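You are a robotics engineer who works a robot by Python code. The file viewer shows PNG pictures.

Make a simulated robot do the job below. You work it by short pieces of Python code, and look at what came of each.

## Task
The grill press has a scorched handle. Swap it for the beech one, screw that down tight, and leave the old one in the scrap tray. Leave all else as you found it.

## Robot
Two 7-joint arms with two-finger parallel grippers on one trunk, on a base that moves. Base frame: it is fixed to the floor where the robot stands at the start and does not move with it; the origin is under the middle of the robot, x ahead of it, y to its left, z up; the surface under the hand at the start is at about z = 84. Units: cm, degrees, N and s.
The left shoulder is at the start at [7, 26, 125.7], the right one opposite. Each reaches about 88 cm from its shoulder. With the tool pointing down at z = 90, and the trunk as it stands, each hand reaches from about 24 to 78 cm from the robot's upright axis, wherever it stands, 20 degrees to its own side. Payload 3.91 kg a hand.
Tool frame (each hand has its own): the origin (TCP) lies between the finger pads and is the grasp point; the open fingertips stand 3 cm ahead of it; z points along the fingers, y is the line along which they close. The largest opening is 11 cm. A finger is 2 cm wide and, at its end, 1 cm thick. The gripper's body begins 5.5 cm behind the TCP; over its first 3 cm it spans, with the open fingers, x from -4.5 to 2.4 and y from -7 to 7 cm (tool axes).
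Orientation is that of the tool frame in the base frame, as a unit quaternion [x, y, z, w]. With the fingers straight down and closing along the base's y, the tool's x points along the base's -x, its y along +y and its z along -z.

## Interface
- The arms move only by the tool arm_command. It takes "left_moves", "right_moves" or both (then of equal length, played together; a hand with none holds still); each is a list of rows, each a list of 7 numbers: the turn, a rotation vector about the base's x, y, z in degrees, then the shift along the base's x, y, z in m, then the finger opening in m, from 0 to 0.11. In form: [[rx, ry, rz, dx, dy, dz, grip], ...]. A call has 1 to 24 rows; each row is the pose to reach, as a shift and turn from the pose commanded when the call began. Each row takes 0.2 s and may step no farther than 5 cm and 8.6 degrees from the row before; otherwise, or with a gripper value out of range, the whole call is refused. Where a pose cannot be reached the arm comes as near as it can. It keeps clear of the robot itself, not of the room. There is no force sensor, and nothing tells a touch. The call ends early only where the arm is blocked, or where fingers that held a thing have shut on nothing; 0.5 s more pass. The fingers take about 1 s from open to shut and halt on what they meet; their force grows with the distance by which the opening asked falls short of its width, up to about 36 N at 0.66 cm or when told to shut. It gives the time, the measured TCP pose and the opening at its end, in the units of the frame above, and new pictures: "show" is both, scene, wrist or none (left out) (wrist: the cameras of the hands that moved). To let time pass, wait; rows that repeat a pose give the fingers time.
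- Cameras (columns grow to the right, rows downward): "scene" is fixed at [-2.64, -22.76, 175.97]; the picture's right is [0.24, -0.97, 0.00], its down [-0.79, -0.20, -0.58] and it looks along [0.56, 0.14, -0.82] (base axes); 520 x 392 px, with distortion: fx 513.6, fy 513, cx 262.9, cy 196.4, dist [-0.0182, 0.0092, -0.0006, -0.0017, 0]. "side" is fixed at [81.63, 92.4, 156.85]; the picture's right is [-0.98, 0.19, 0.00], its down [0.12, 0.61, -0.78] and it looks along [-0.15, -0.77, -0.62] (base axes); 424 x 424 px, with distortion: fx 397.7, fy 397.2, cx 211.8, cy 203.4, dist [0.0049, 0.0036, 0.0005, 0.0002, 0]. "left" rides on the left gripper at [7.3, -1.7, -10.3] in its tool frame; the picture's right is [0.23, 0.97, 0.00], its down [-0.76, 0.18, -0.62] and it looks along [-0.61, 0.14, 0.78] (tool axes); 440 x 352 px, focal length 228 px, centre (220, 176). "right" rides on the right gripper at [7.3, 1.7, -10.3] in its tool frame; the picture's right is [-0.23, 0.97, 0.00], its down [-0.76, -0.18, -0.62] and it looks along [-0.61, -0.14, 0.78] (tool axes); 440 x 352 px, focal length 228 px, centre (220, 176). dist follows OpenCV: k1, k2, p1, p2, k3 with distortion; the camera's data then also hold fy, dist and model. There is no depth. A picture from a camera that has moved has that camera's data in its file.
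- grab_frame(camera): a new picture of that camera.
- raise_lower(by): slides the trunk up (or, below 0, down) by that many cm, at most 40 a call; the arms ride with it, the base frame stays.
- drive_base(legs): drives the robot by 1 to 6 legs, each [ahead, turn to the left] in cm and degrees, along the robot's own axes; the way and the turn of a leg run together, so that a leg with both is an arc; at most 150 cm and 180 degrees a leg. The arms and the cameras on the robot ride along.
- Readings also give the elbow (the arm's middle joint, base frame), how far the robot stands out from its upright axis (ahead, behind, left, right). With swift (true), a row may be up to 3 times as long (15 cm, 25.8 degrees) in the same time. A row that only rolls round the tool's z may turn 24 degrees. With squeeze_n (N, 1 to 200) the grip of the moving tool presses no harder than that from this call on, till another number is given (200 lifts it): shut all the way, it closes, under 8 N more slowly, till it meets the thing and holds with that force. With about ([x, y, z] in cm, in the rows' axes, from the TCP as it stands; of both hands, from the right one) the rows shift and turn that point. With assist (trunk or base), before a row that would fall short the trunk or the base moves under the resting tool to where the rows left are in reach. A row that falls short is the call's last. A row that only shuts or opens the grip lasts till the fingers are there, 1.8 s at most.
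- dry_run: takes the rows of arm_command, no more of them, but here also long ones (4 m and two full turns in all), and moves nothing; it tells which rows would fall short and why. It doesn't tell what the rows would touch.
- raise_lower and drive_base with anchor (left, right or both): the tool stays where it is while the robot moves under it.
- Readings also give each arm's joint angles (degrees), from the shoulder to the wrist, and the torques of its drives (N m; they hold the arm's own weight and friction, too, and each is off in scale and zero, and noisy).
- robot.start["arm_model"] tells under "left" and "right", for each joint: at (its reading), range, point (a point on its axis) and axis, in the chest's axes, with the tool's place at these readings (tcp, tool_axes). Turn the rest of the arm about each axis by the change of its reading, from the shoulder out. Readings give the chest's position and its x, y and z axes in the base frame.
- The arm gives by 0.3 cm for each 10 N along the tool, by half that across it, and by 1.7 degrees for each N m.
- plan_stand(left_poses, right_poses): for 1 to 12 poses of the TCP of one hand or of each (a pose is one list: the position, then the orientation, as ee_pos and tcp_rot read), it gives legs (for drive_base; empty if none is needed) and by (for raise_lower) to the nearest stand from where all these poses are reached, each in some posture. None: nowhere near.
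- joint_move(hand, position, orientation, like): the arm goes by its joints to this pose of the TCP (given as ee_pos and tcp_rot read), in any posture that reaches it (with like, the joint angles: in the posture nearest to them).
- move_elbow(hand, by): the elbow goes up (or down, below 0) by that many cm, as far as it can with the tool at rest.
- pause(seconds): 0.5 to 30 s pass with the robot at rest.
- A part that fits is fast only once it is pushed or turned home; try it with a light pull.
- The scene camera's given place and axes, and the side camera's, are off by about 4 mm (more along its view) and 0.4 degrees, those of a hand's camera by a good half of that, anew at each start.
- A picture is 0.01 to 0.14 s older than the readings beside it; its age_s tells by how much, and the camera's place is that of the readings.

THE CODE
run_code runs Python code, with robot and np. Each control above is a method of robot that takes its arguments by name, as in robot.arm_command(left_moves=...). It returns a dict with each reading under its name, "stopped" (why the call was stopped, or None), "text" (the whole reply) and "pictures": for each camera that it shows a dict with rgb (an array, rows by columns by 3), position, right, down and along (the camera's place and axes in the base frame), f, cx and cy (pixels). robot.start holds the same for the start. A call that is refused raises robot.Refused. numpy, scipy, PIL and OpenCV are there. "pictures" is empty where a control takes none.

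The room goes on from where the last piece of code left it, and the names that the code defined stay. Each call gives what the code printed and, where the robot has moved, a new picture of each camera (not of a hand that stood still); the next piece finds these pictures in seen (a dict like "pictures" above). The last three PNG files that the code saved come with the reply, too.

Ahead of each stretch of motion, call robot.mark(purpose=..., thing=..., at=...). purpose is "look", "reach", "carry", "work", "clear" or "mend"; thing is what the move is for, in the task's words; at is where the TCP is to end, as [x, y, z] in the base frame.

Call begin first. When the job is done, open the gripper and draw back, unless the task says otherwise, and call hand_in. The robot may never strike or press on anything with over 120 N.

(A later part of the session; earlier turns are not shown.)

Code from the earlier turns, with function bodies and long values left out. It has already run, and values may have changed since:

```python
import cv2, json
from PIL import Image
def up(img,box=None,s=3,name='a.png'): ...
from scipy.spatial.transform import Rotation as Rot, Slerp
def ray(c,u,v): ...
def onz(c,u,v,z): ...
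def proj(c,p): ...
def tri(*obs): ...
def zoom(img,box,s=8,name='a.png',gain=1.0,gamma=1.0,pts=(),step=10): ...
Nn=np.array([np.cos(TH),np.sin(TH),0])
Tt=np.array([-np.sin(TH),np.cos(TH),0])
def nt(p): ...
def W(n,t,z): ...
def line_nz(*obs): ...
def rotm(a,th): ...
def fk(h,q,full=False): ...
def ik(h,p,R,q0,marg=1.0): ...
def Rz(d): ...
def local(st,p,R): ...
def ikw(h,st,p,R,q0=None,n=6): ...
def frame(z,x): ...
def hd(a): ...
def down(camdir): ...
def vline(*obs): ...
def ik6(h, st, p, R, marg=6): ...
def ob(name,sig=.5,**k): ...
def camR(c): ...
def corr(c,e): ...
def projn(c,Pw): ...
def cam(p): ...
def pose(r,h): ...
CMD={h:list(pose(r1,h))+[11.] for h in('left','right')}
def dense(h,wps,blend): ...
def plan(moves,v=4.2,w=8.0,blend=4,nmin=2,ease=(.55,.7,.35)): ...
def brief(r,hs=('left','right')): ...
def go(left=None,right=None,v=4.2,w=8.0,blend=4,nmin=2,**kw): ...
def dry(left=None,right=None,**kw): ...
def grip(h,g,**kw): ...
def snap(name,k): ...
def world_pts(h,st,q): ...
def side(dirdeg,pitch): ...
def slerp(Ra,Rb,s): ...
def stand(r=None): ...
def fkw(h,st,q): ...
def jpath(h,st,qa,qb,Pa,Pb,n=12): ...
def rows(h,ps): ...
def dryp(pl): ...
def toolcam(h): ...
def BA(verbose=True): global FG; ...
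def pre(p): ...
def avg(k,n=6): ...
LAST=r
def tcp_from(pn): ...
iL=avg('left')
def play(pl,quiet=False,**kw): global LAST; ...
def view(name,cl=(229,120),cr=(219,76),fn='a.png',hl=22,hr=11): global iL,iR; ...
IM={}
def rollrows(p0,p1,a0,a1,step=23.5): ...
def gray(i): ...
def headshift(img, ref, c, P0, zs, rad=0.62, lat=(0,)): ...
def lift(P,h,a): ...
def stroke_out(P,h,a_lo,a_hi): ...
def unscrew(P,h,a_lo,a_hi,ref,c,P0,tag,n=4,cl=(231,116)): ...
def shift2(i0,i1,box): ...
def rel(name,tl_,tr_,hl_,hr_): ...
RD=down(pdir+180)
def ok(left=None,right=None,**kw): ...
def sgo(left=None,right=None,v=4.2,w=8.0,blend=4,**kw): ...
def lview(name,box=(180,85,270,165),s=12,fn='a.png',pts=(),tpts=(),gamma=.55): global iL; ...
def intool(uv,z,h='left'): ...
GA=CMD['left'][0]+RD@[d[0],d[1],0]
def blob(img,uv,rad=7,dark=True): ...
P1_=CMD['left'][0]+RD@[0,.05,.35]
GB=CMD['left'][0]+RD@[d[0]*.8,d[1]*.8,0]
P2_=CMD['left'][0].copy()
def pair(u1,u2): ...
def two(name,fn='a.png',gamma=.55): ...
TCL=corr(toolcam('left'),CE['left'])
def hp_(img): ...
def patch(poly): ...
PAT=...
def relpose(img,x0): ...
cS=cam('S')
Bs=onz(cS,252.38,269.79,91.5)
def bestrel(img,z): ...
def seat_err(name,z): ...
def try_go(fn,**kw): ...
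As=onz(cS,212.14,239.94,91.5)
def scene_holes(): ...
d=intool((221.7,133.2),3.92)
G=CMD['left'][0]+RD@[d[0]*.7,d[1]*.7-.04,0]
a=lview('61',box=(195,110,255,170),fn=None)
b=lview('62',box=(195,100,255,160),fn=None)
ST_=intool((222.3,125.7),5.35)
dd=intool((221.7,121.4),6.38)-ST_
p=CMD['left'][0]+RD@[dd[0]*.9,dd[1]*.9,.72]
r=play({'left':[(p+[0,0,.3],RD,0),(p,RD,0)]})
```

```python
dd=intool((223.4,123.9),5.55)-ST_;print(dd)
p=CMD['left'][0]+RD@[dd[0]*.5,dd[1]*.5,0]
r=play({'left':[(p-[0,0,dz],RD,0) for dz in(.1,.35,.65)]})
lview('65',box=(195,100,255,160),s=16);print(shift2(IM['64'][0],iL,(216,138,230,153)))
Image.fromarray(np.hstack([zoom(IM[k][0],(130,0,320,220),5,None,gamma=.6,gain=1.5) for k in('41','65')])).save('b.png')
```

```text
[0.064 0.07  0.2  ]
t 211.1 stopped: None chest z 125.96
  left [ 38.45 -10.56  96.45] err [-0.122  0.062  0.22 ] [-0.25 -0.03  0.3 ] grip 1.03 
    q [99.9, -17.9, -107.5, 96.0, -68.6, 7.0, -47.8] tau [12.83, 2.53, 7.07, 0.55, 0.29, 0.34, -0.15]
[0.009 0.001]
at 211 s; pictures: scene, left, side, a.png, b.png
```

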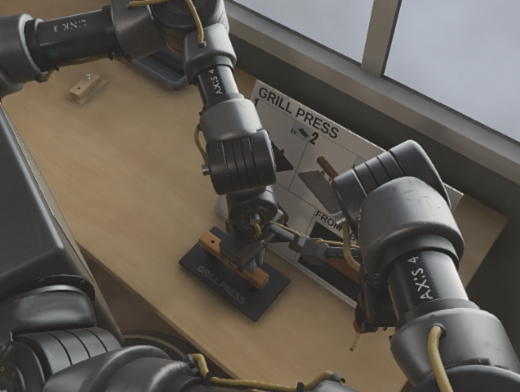

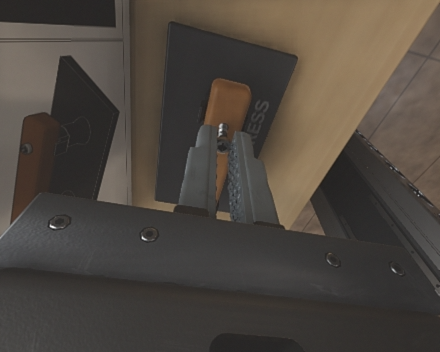

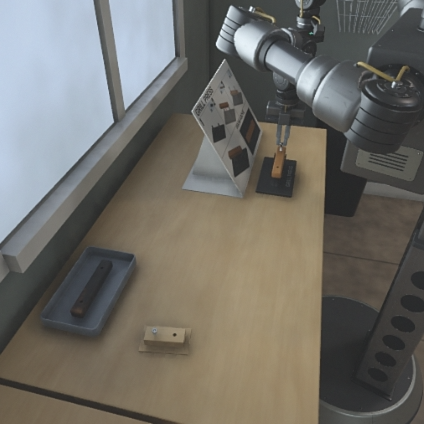

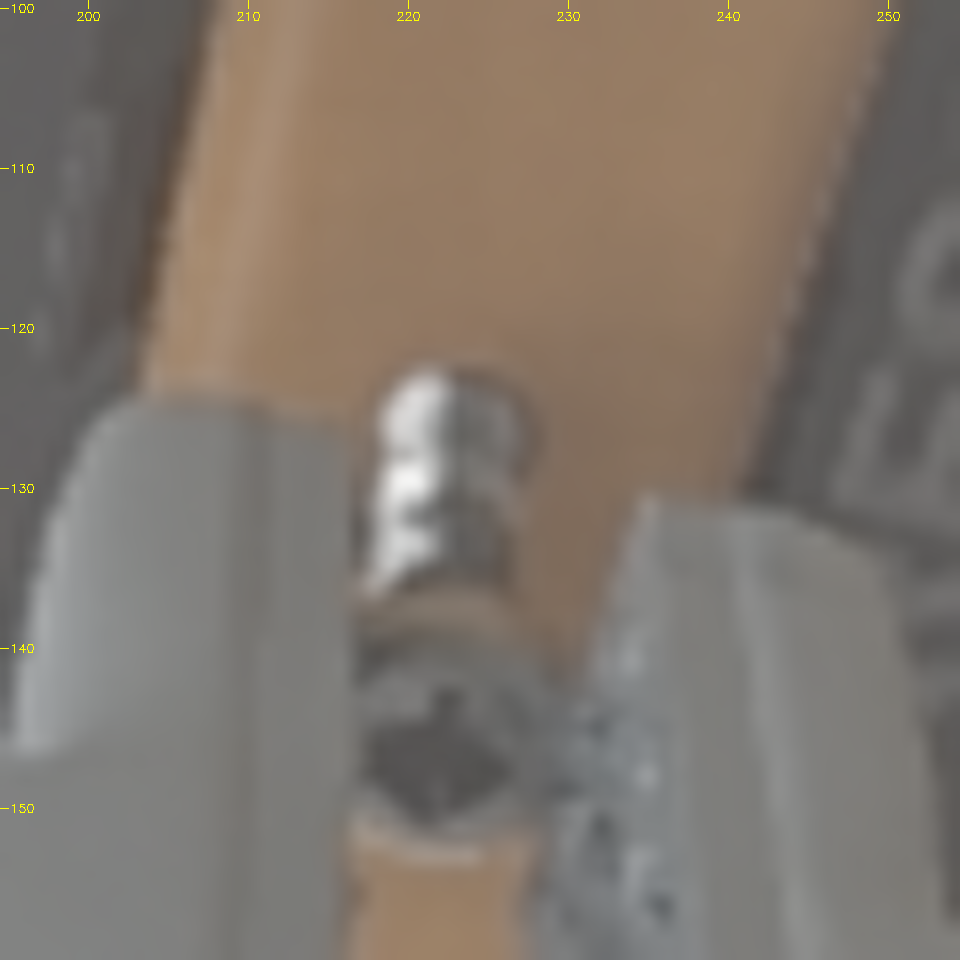

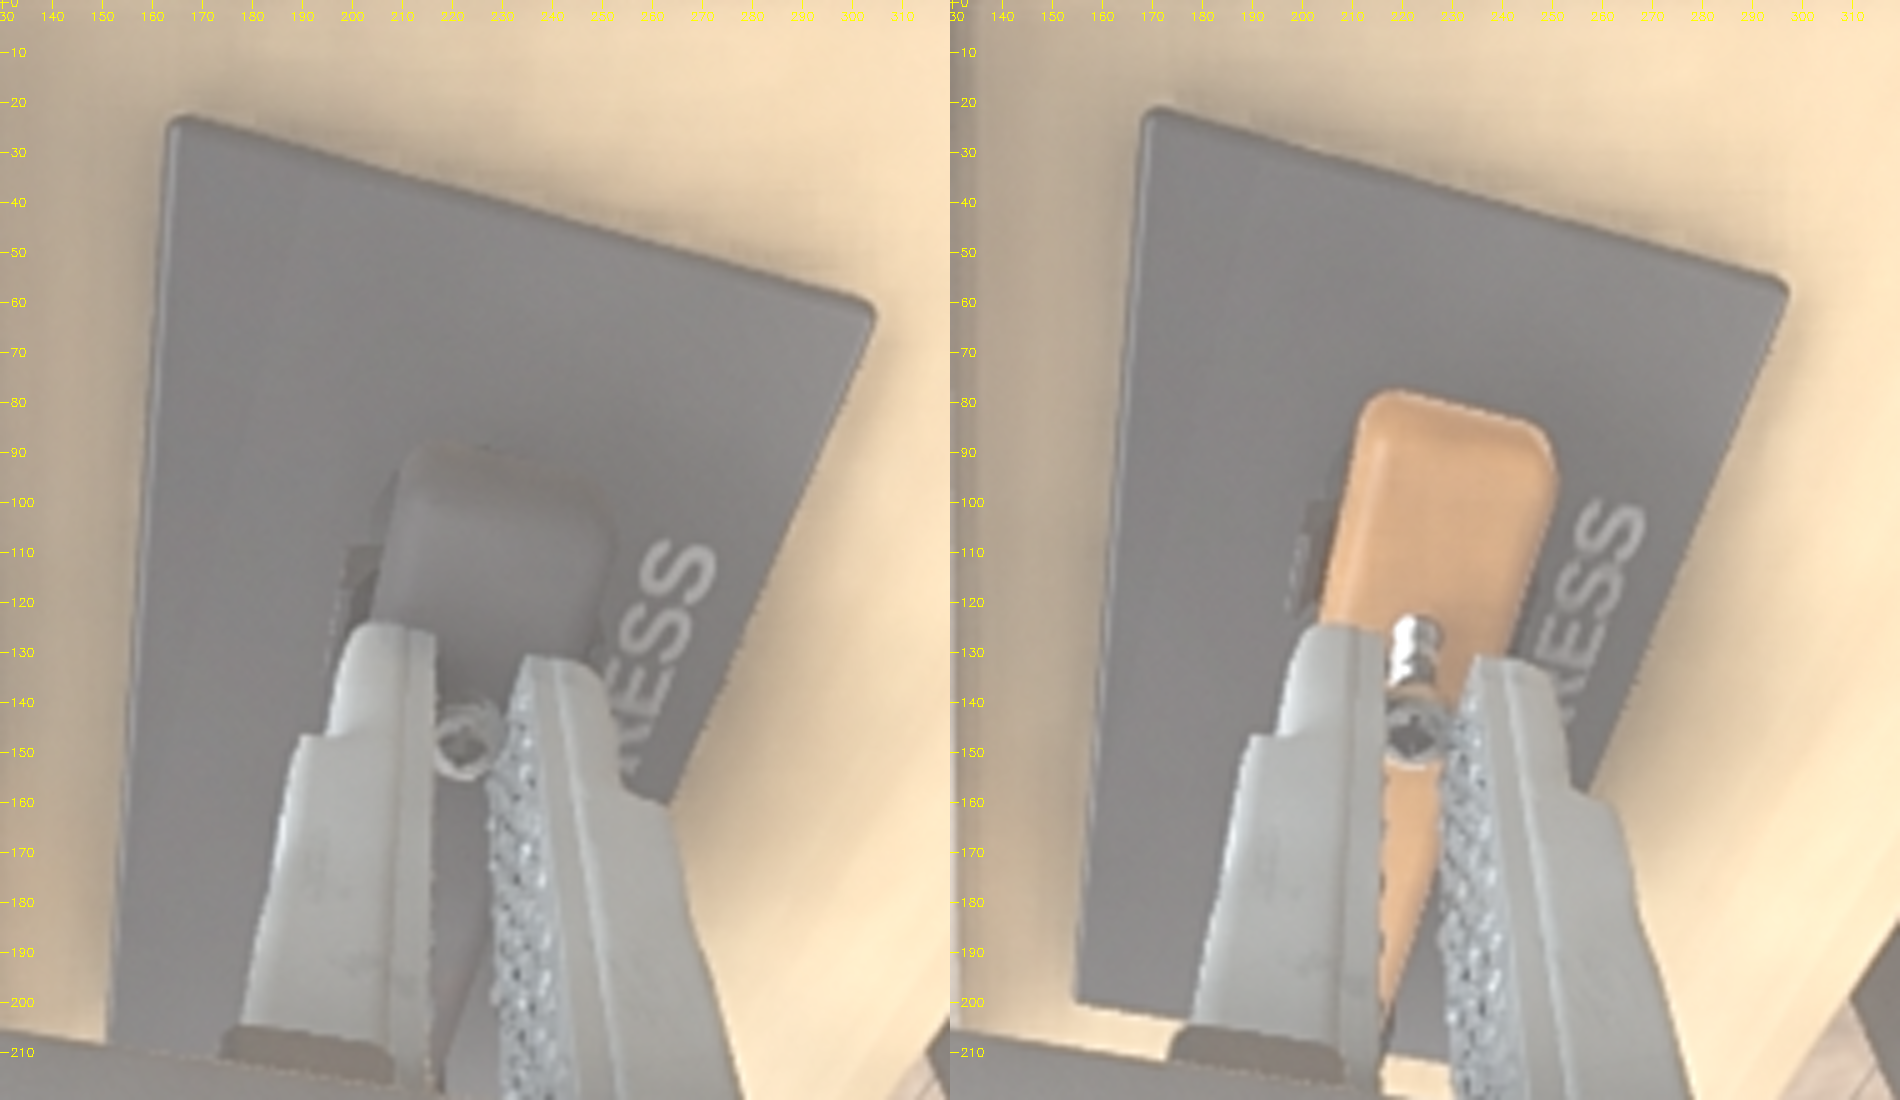

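```python
def mkpat(ref,zpl,polys):
    out=[]
    for poly in polys:
        m=np.zeros((352,440),np.uint8);cv2.fillPoly(m,[np.array(poly,np.int32)],1);v,u=np.nonzero(m)
        d=np.c_[(u-220)/227.6,(v-176)/227.6,np.ones(len(u))]@camR(TCL).T;out.append((TCL['position']+d*((zpl-TCL['position'][2])/d[:,2])[:,None],hp_(IM[ref][0])[v,u]))
    return out
PAT48=PAT
PATB=mkpat('41',9.05,[[(159,30),(167,30),(156,190),(148,190)],[(168,19),(302,56),(300,63),(166,26)],[(299,66),(306,69),(274,146),(267,143)],[(258,105),(276,108),(267,135),(254,132)]])
def thread(img,pat,X,z):
    global PAT
    PAT=pat;x,c=bestrel(img,z);return Rot.from_rotvec(np.radians(x[3:])).as_matrix()@X+x[:3],round(c),x
print('edges',intool((161.2,50),9.15),intool((153,170),9.15),intool((296.5,80),9.15),intool((272,140),9.15),intool((200,31),9.8),intool((270,50.5),9.8))
XB=np.array([-.03,-.02,5.15])
for k,z in(('42',3.7),('63',3.45),('64',2.6),('65',2.2)): print(k,thread(IM[k][0],PATB,XB,z))
PAT=PAT48[:2];print('via 48',bestrel(IM['41'][0],1.55) if 0 else '')
print('text end in 48',intool((290,48),7.5),'in 41',intool((264,107.5),9.05))
```

```text
edges [ 3.118 -5.378  9.15 ] [-8.431 -5.436  9.15 ] [3.421 5.393 9.15 ] [-2.202  5.48   9.15 ] [ 4.884 -2.795  9.8  ] [4.849 2.7   9.8  ]
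42 (array([-0.048,  0.067,  8.842]), 25, array([-0.024,  0.085,  3.692, -0.024,  0.064, -0.087]))
63 (array([-0.272, -0.084,  8.376]), 27, array([-0.254, -0.04 ,  3.226,  0.275,  0.136,  0.039]))
64 (array([-0.117,  0.015,  7.671]), 21, array([-0.1  ,  0.052,  2.522,  0.185,  0.144,  0.055]))
65 (array([-0.121, -0.016,  7.215]), 21, array([-0.095,  0.01 ,  2.065,  0.064,  0.05 ,  0.068]))
via 48 
text end in 48 [5.583 3.44  7.5  ] in 41 [0.697 3.6   9.05 ]
at 211 s; pictures: none, as the robot has not moved
```

```python
XB=np.array([-.01,.02,5.15])
p0=CMD['left'][0].copy()
r=play({'left':[(p0+RD@[x,0,dz],RD,0) for x,dz in((-.02,.3),(-.05,.8),(-.08,1.3),(-.08,1.5))]})
lview('66',box=(195,100,255,160),s=16);print(shift2(IM['64'][0],iL,(216,138,230,153)));t=thread(iL,PATB,XB,.55);print(t,t[0]-ST_)
```

```text
t 212.4 stopped: None chest z 125.96
  left [ 38.55 -10.58  94.43] err [-0.056 -0.031 -0.3  ] [-0.1  -0.06  0.3 ] grip 1.04 
    q [97.9, -18.2, -109.2, 95.0, -67.7, 5.4, -48.5] tau [13.91, 2.77, 7.84, 0.41, 0.15, 0.34, -0.23]
[ 0.176 -0.371]
(array([-0.008, -0.009,  5.429]), 14, array([ 0.014, -0.008,  0.279,  0.226, -0.135, -0.209])) [ 0.014 -0.042  0.079]
at 212 s; pictures: scene, left, side, a.png
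```

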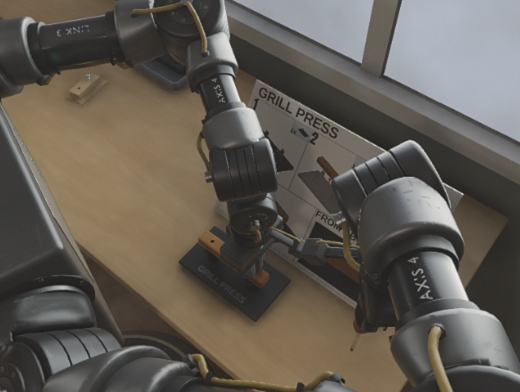

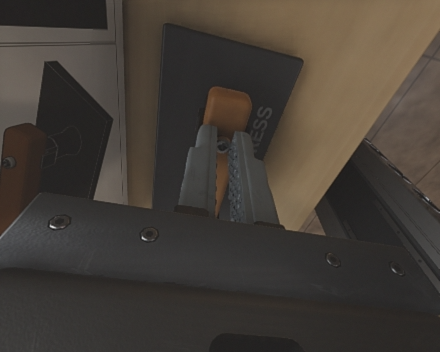

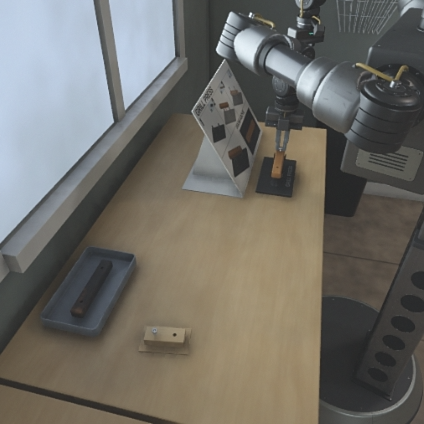

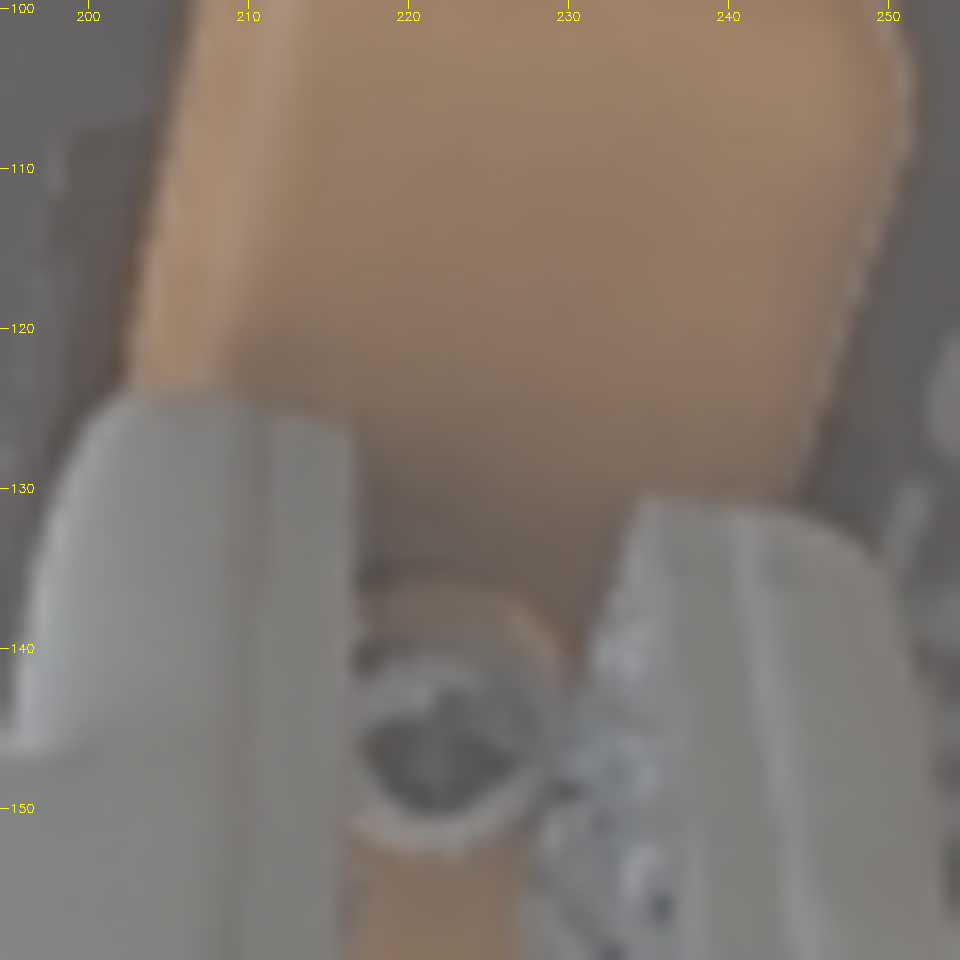

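```python
p=CMD['left'][0].copy();PBs=p.copy()
robot.mark(purpose='clear',thing='screw',at=list(map(float,p+[0,0,3])))
grip('left',2.4,quiet=True)
lview('67',box=(195,100,255,160),s=16,fn='b.png')
robot.mark(purpose='reach',thing='screw',at=list(map(float,P1_)))
r=try_go(lambda via:[(p+[0,0,4],None,2.6),(W(41,17,98),None),(via-[0,0,1.5],None),(P1_+[0,0,3.7]-2*Tt,None,2.6),(P1_+[0,0,1.6],None,2.6)])
lview('70');
iS=avg('scene');print('A',nt(onz(cS,*blob(iS,(212.5,241),4)[0],91.17)-As));zoom(iS,(190,225,280,295),12,'c.png',gamma=.7,pts=[(252.38,269.79),(212.14,239.94)]);
```

```text
20 rows: every row is in reach
t 218.1 stopped: None chest z 126.02
  left [84.08 44.26 91.25] err [ 0.146 -0.298 -0.05 ] [0.  0.  0.2] grip 2.69 
    q [105.6, 88.0, -123.8, 102.1, -72.0, -3.2, -148.2] tau [5.21, -7.17, 7.08, 1.37, 0.31, 0.64, -0.14]
A [-0.147  0.019 -0.33 ]
at 218 s; pictures: scene, left, side, b.png, a.png, c.png
```

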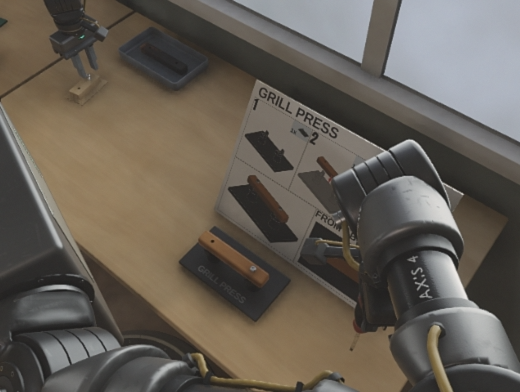

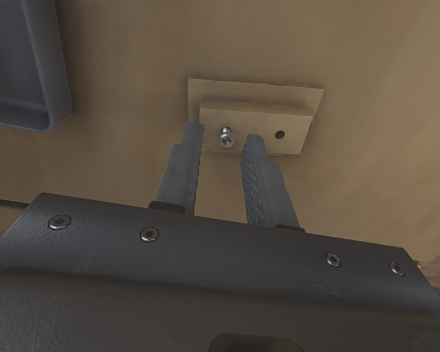

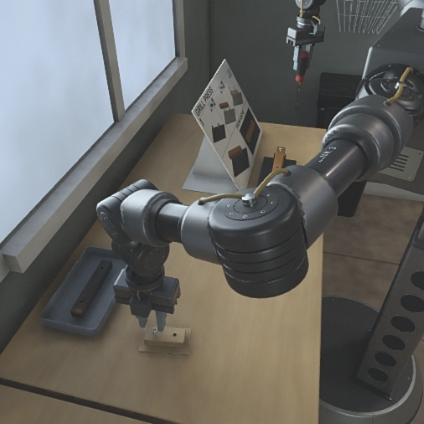

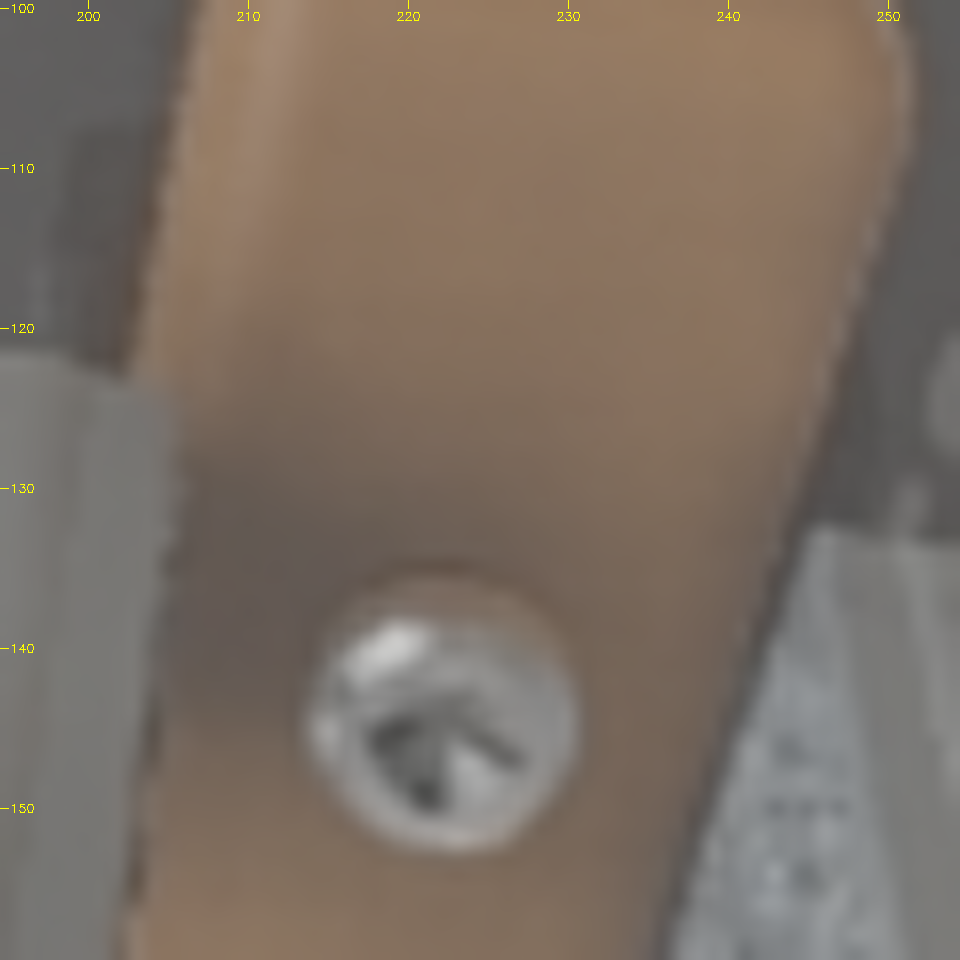

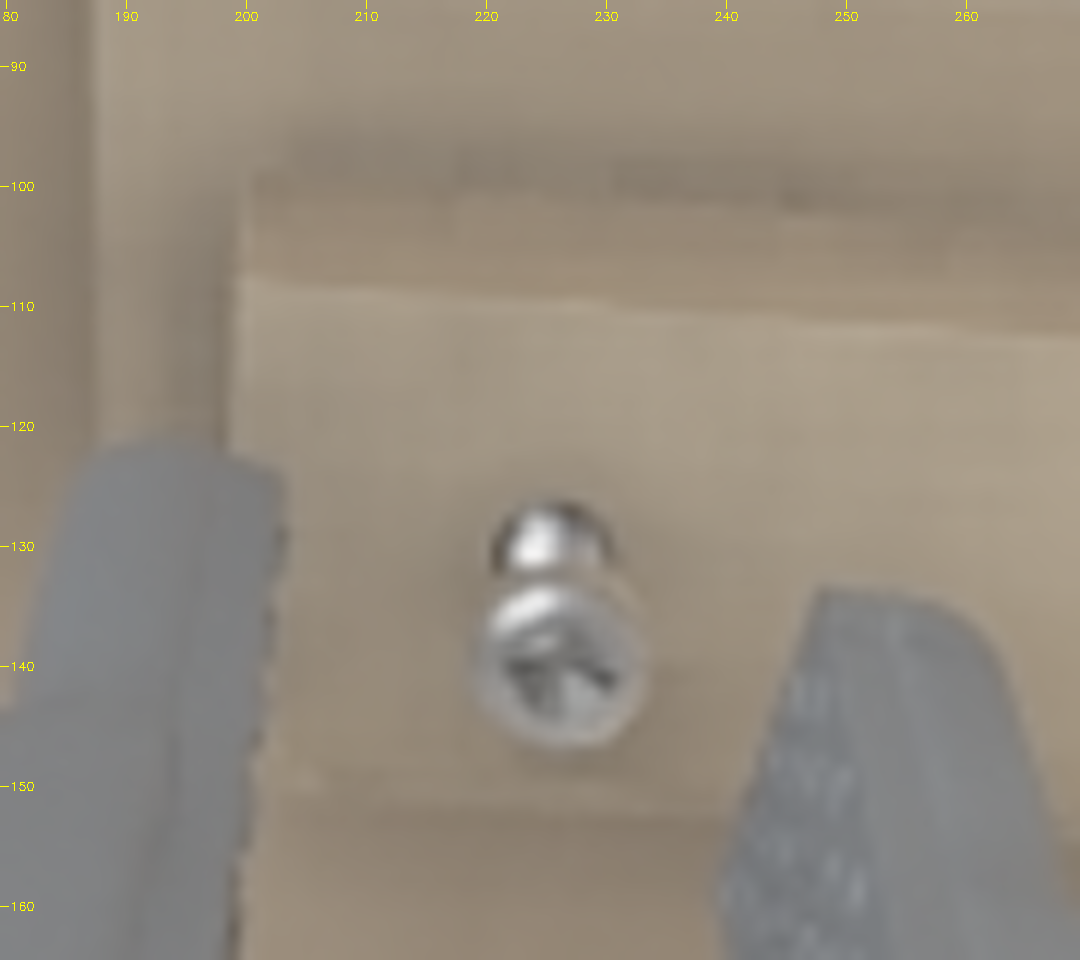

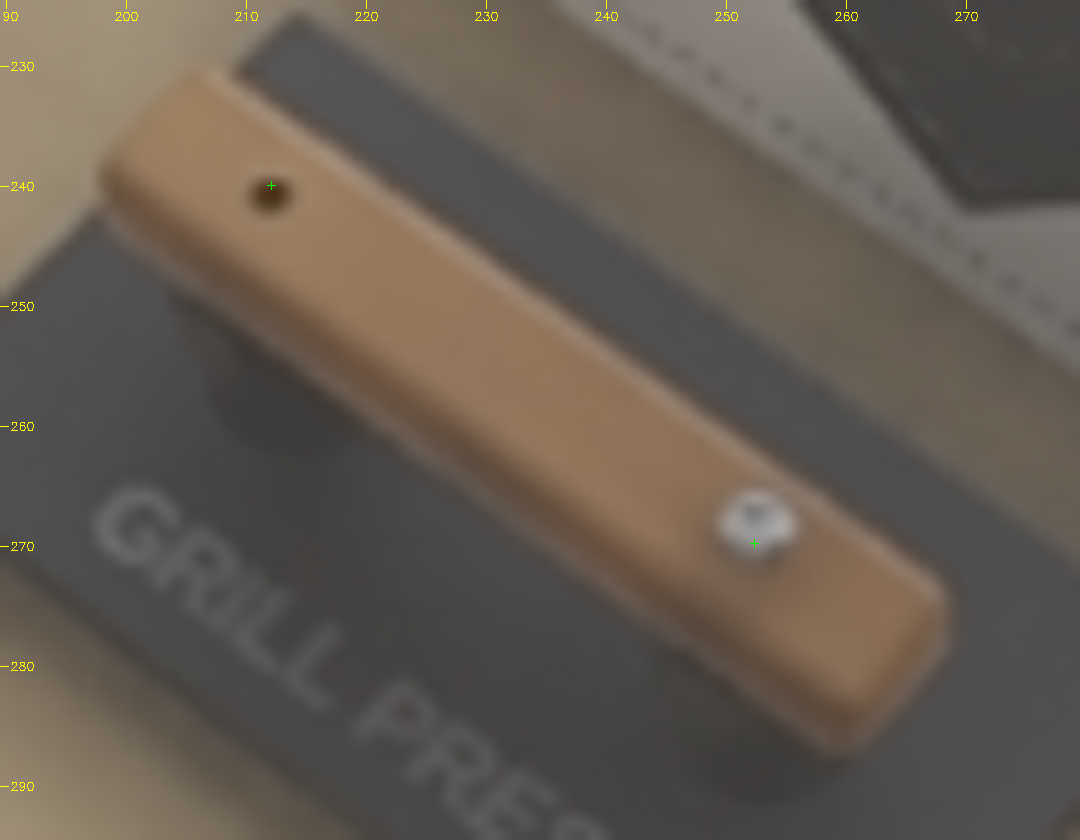

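```python
d=intool((226.3,139.8),3.82);print(d)
G=CMD['left'][0]+RD@[d[0]*.75,d[1]*.75,0];G[2]=89.95
r=go(left=[(G,RD,2.2)],v=1.2)
a0=lview('70b',box=(195,110,255,170),s=10,fn=None)
r=grip('left',0,squeeze_n=15)
a=lview('71',box=(195,110,255,170),s=10,fn=None)
robot.mark(purpose='carry',thing='screw',at=list(map(float,GA)))
assert .8<r['left_grip_width']<1.4
r=play({'left':[(G+[0,0,dz],RD,0) for dz in(.3,.9,1.7,2.6,3.0)]})
b=lview('72',box=(195,100,255,160),s=10,fn=None)
Image.fromarray(np.hstack([a0,a,b])).save('b.png')
r=try_go(lambda via:[(via-[0,0,.5],None),(W(41,22,99),None),(np.r_[GA[:2],98.6]+1.*Tt,None),(np.r_[GA[:2],97.6]-.1*Nn,None)])
lview('73',box=(195,100,255,160),s=16);
Image.fromarray(np.hstack([zoom(IM[k][0],(130,0,330,200),4.8,None,gamma=.6,gain=1.5) for k in('31','73')])).save('c.png')
```

```text
[-0.261  0.36   3.82 ]
t 218.9 stopped: None chest z 126.02
  left [83.81 44.76 89.95] err [ 0.038 -0.09   0.   ] [0.  0.  0.3] grip 2.28 
    q [103.6, 88.0, -124.9, 101.7, -69.0, -3.7, -148.8] tau [5.33, -6.43, 7.05, 1.84, 0.31, 0.41, -0.12]
t 220.1 stopped: None chest z 126.02
  left [83.81 44.65 89.85] err [ 0.038 -0.2   -0.1  ] [-0.1  -0.06  0.2 ] grip 1.01 
    q [103.6, 88.0, -124.7, 101.6, -69.1, -3.7, -148.8] tau [5.91, -5.56, 7.44, 1.46, 0.18, 0.56, -0.2]
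t 221.5 stopped: None chest z 126.01
  left [83.85 44.93 92.91] err [ 0.078  0.08  -0.04 ] [-0.16  0.04  0.2 ] grip 1.0 
    q [106.7, 89.9, -120.4, 103.2, -76.5, -3.0, -148.6] tau [5.67, -7.81, 8.04, 1.32, 0.11, 0.65, -0.15]
17 rows: every row is in reach
t 225.8 stopped: None chest z 125.72
  left [42.4  -1.25 97.26] err [-0.353  0.095 -0.34 ] [-0.1  -0.06  0.2 ] grip 1.0 
    q [101.7, -6.2, -106.6, 120.0, -68.8, 1.3, -36.8] tau [12.68, 2.11, 6.84, 1.14, 0.21, 0.41, -0.19]
at 226 s; pictures: scene, left, side, b.png, a.png, c.png
```

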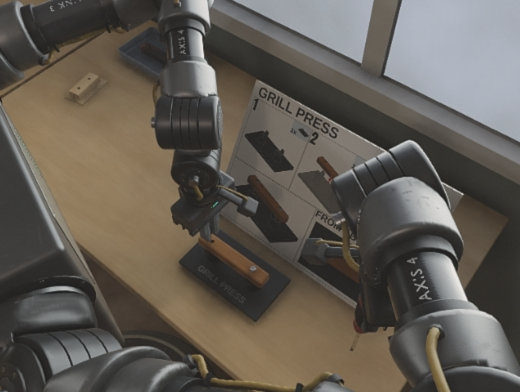

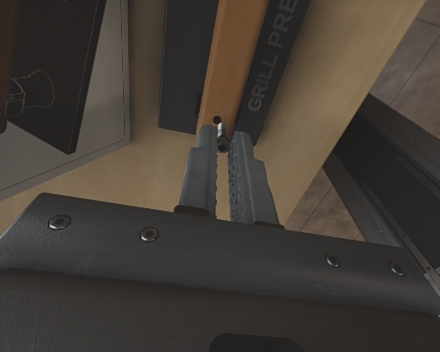

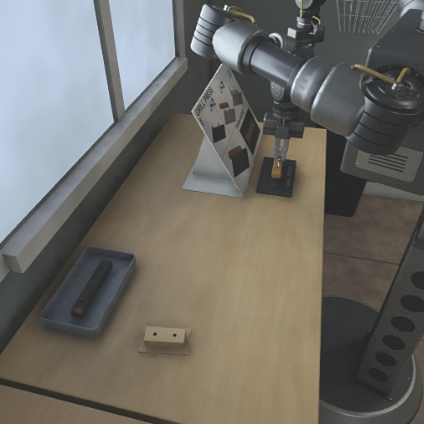

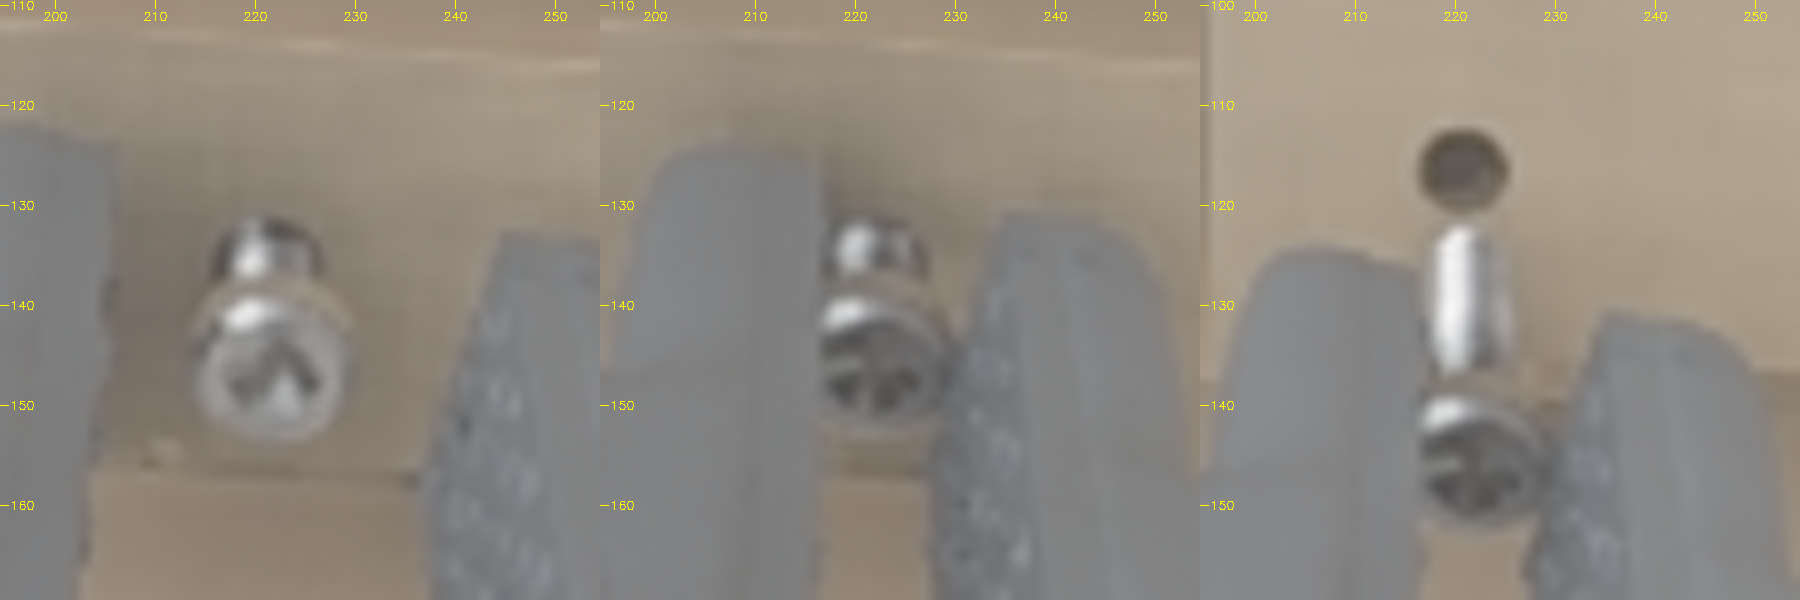

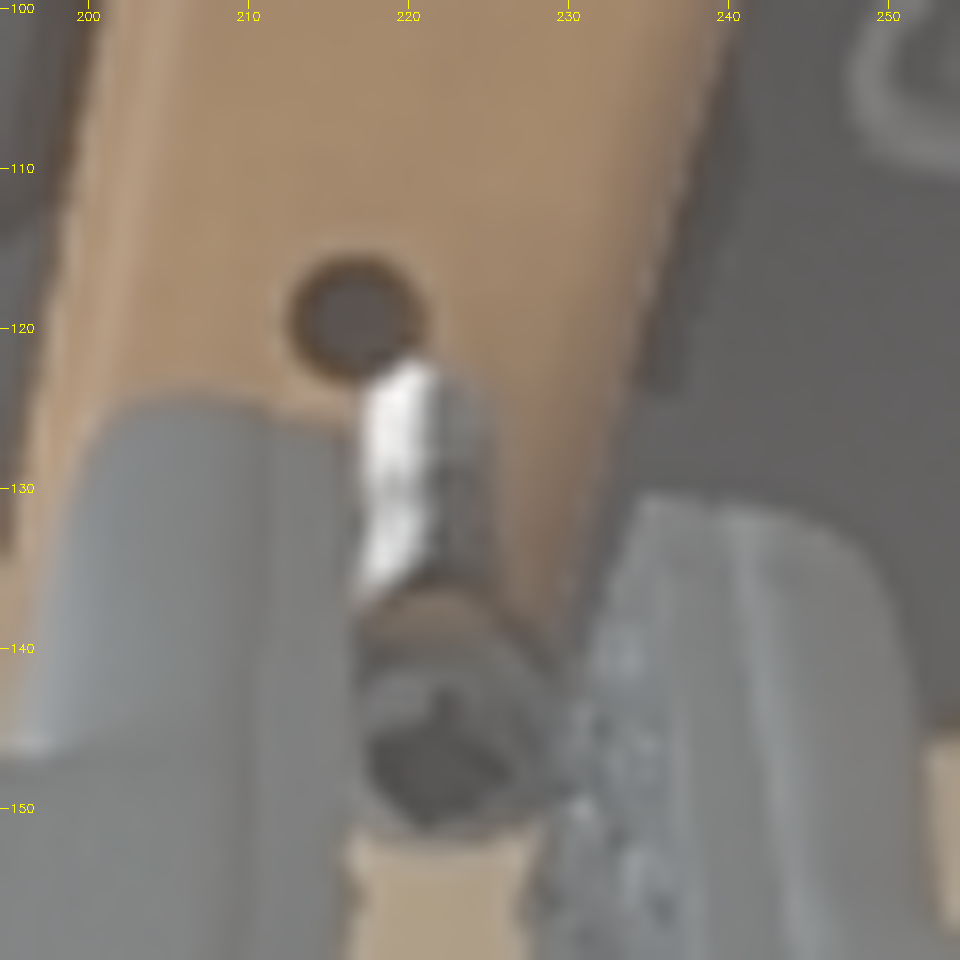

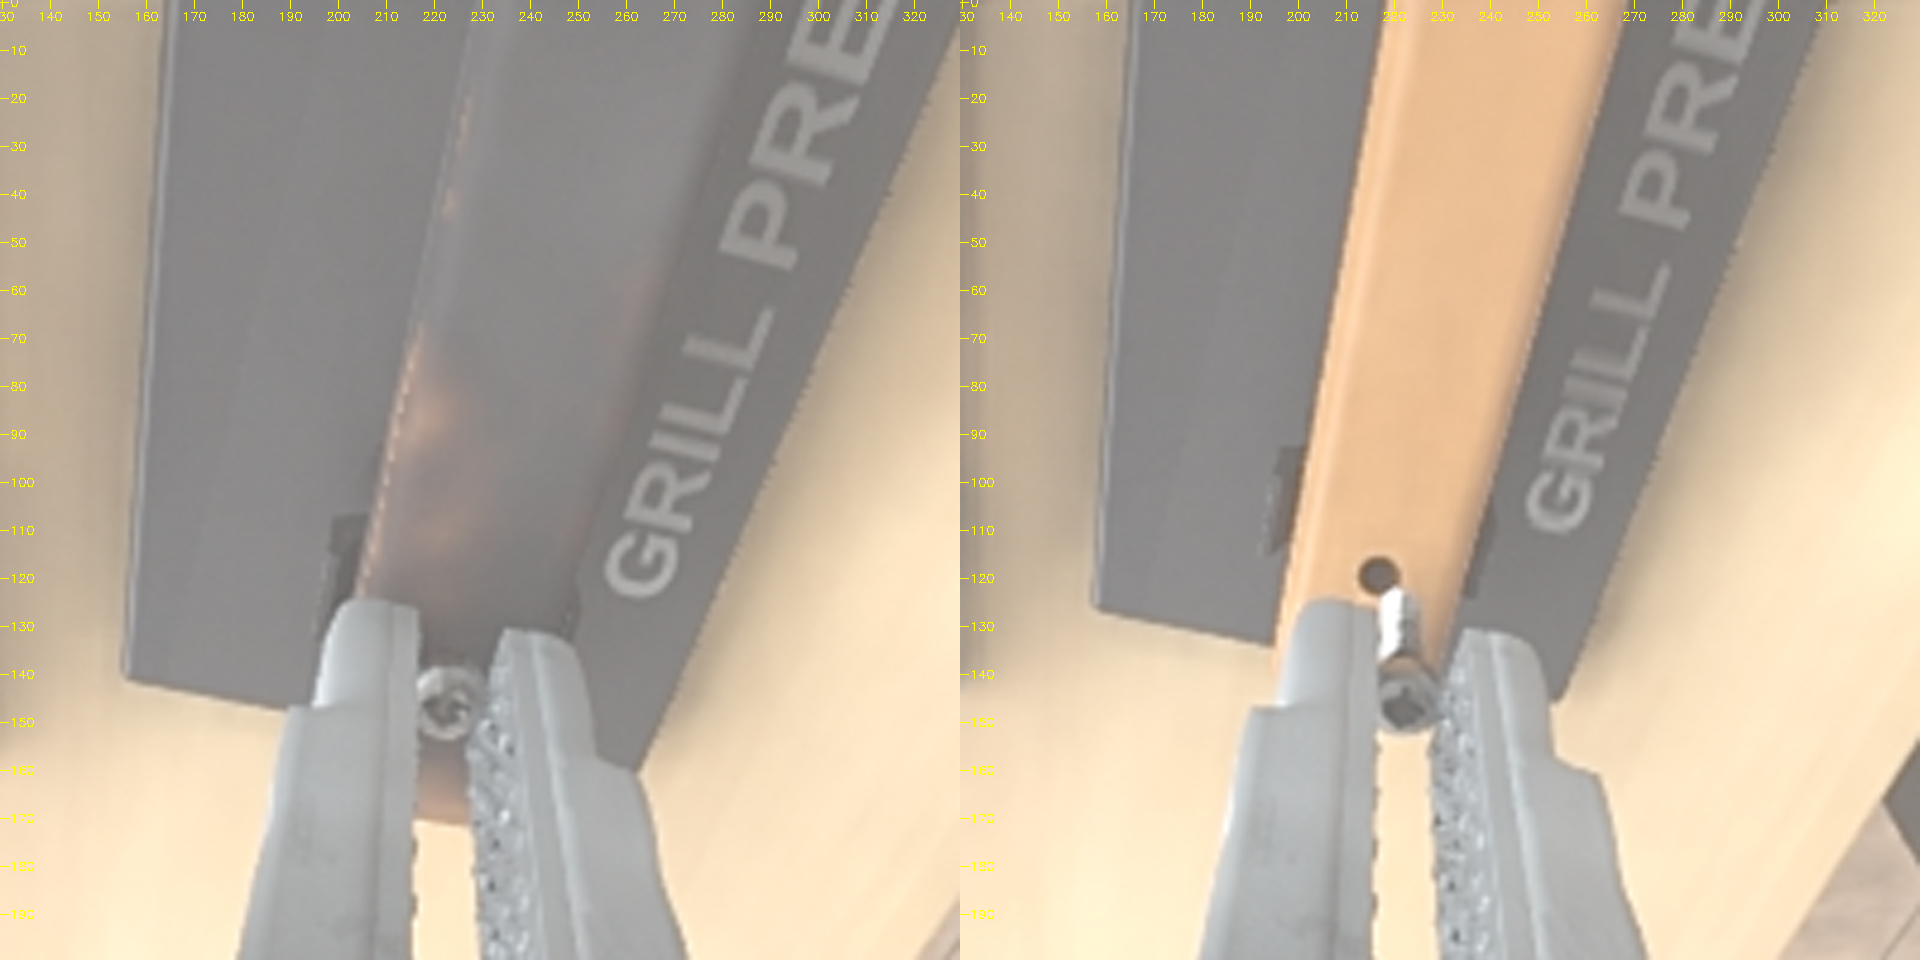

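```python
PATA=mkpat('31',9.25,[[(160,12),(168,12),(160,135),(152,135)],[(159,138),(186,143),(185,150),(158,145)],[(320,14),(327,17),(274,143),(267,140)],[(291,14),(312,18),(269,127),(254,124)]])
print('edges',intool((162.3,30),9.35),intool((155.3,130),9.35),intool((318,30),9.35),intool((276,130),9.35),'end',intool((175,144.6),9.3))
XA=np.array([.036,-.034,5.35])
def bestrel(img,z,xs=(-.15,.15),ys=(-.5,-.25,0,.25)):
    return min((relpose(img,[x,y,z,0,0,0]) for x in xs for y in ys),key=lambda t:t[1])
t32=thread(IM['32'][0],PATA,XA,3.65);print('32',t32,intool((220.5,115.3),t32[0][2]-2.1))
t=thread(IM['73'][0],PATA,XA,3.0);hz=t[0][2]-2.05;hole=intool((216.8,119.3),hz);ST_=intool((221.3,125.7),5.3);print(t,hole,ST_)
dd=hole-ST_
p=CMD['left'][0]+RD@[dd[0]*.75,dd[1]*.75,dd[2]-.3]
r=play({'left':[(p+[0,0,.25],RD,0),(p,RD,0)]})
lview('74',box=(195,100,255,160),s=16);t2=thread(iL,PATA,XA,2.3);print(t2,'hole-tip',t2[0]+hole-t[0]-ST_)
```

```text
edges [ 4.383 -5.427  9.35 ] [-3.774 -5.489  9.35 ] [6.925 5.49  9.35 ] [-1.212  5.532  9.35 ] end [-4.905 -3.518  9.3  ]
32 (array([ 0.058, -0.146,  9.1  ]), 29, array([ 0.011, -0.11 ,  3.75 ,  0.027,  0.118, -0.017])) [ 0.028 -0.11   7.   ]
(array([ 0.001, -0.485,  8.297]), 27, array([-0.042, -0.451,  2.947,  0.005,  0.076, -0.157])) [-0.028 -0.389  6.247] [-0.015 -0.044  5.3  ]
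t 226.7 stopped: None chest z 125.72
  left [42.94 -1.27 96.97] err [-0.051  0.176  0.017] [-0.1  -0.06  0.2 ] grip 1.0 
    q [101.1, -5.7, -107.3, 119.5, -68.6, 0.7, -37.9] tau [12.56, 1.97, 6.46, 0.84, 0.24, 0.38, -0.23]
(array([ 0.119, -0.026,  7.821]), 20, array([ 0.053,  0.001,  2.472, -0.071,  0.32 , -0.191])) hole-tip [0.106 0.115 0.471]
at 227 s; pictures: scene, left, side, a.png
```

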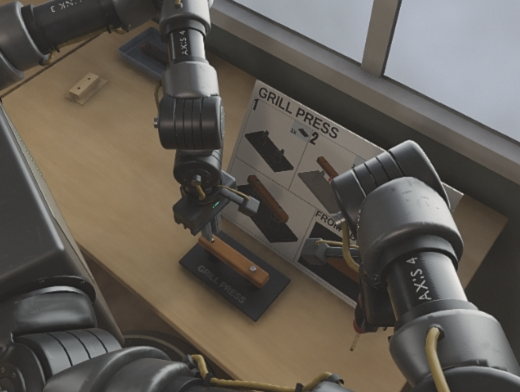

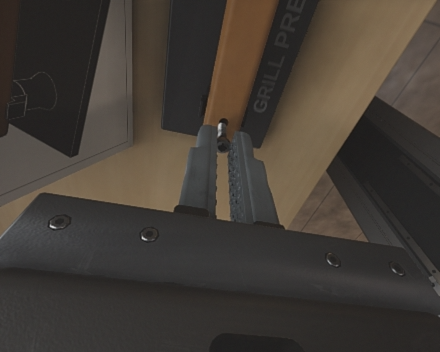

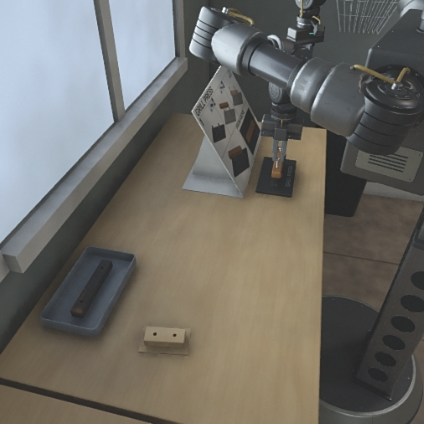

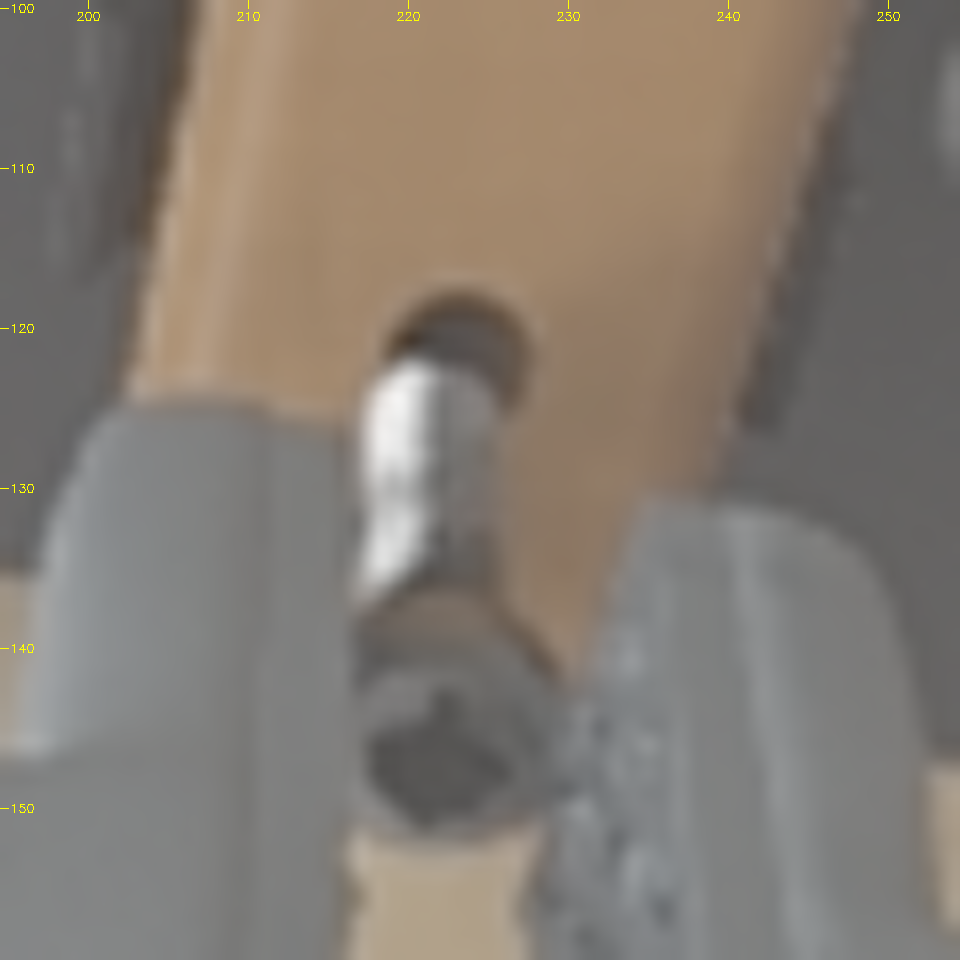

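```python
HOFF=hole-t[0]
dd=t2[0]+HOFF-ST_
r=play({'left':[(CMD['left'][0]+RD@[dd[0]*.7,dd[1]*.6,.27],RD,0)]})
a=lview('75',box=(200,108,245,158),s=18,fn=None);t2=thread(iL,PATA,XA,2.15);dd=t2[0]+HOFF-ST_;print(t2,'hole-tip',dd)
if np.hypot(*dd[:2])<.1:
    p0=CMD['left'][0]+RD@[dd[0]*.5,dd[1]*.5,0]
    r=play({'left':[(p0-[0,0,dz],RD,0) for dz in(.2,.5,.7)]})
b=lview('76',box=(200,108,245,158),s=18,fn=None);t2=thread(iL,PATA,XA,LAST['left_ee_pos'][2]-94.4);print(t2,'thread-tip',t2[0]-ST_,shift2(IM['74'][0],iL,(216,138,230,153)))
Image.fromarray(np.hstack([a,b])).save('a.png')
```

```text
t 227.1 stopped: None chest z 125.73
  left [42.96 -1.31 96.94] err [0.063 0.174 0.257] [-0.16  0.04  0.2 ] grip 1.0 
    q [101.0, -5.7, -107.3, 119.3, -68.6, 0.7, -38.1] tau [11.6, 0.54, 5.22, 0.94, 0.28, 0.29, -0.24]
(array([0.102, 0.017, 7.769]), 23, array([ 0.064,  0.05 ,  2.419, -0.01 ,  0.029, -0.144])) hole-tip [0.089 0.158 0.419]
(array([ 0.096, -0.005,  7.78 ]), 23, array([ 0.05 ,  0.002,  2.43 , -0.289,  0.112, -0.17 ])) thread-tip [0.111 0.039 2.48 ] [0.098 0.183]
at 227 s; pictures: scene, side, a.png
```

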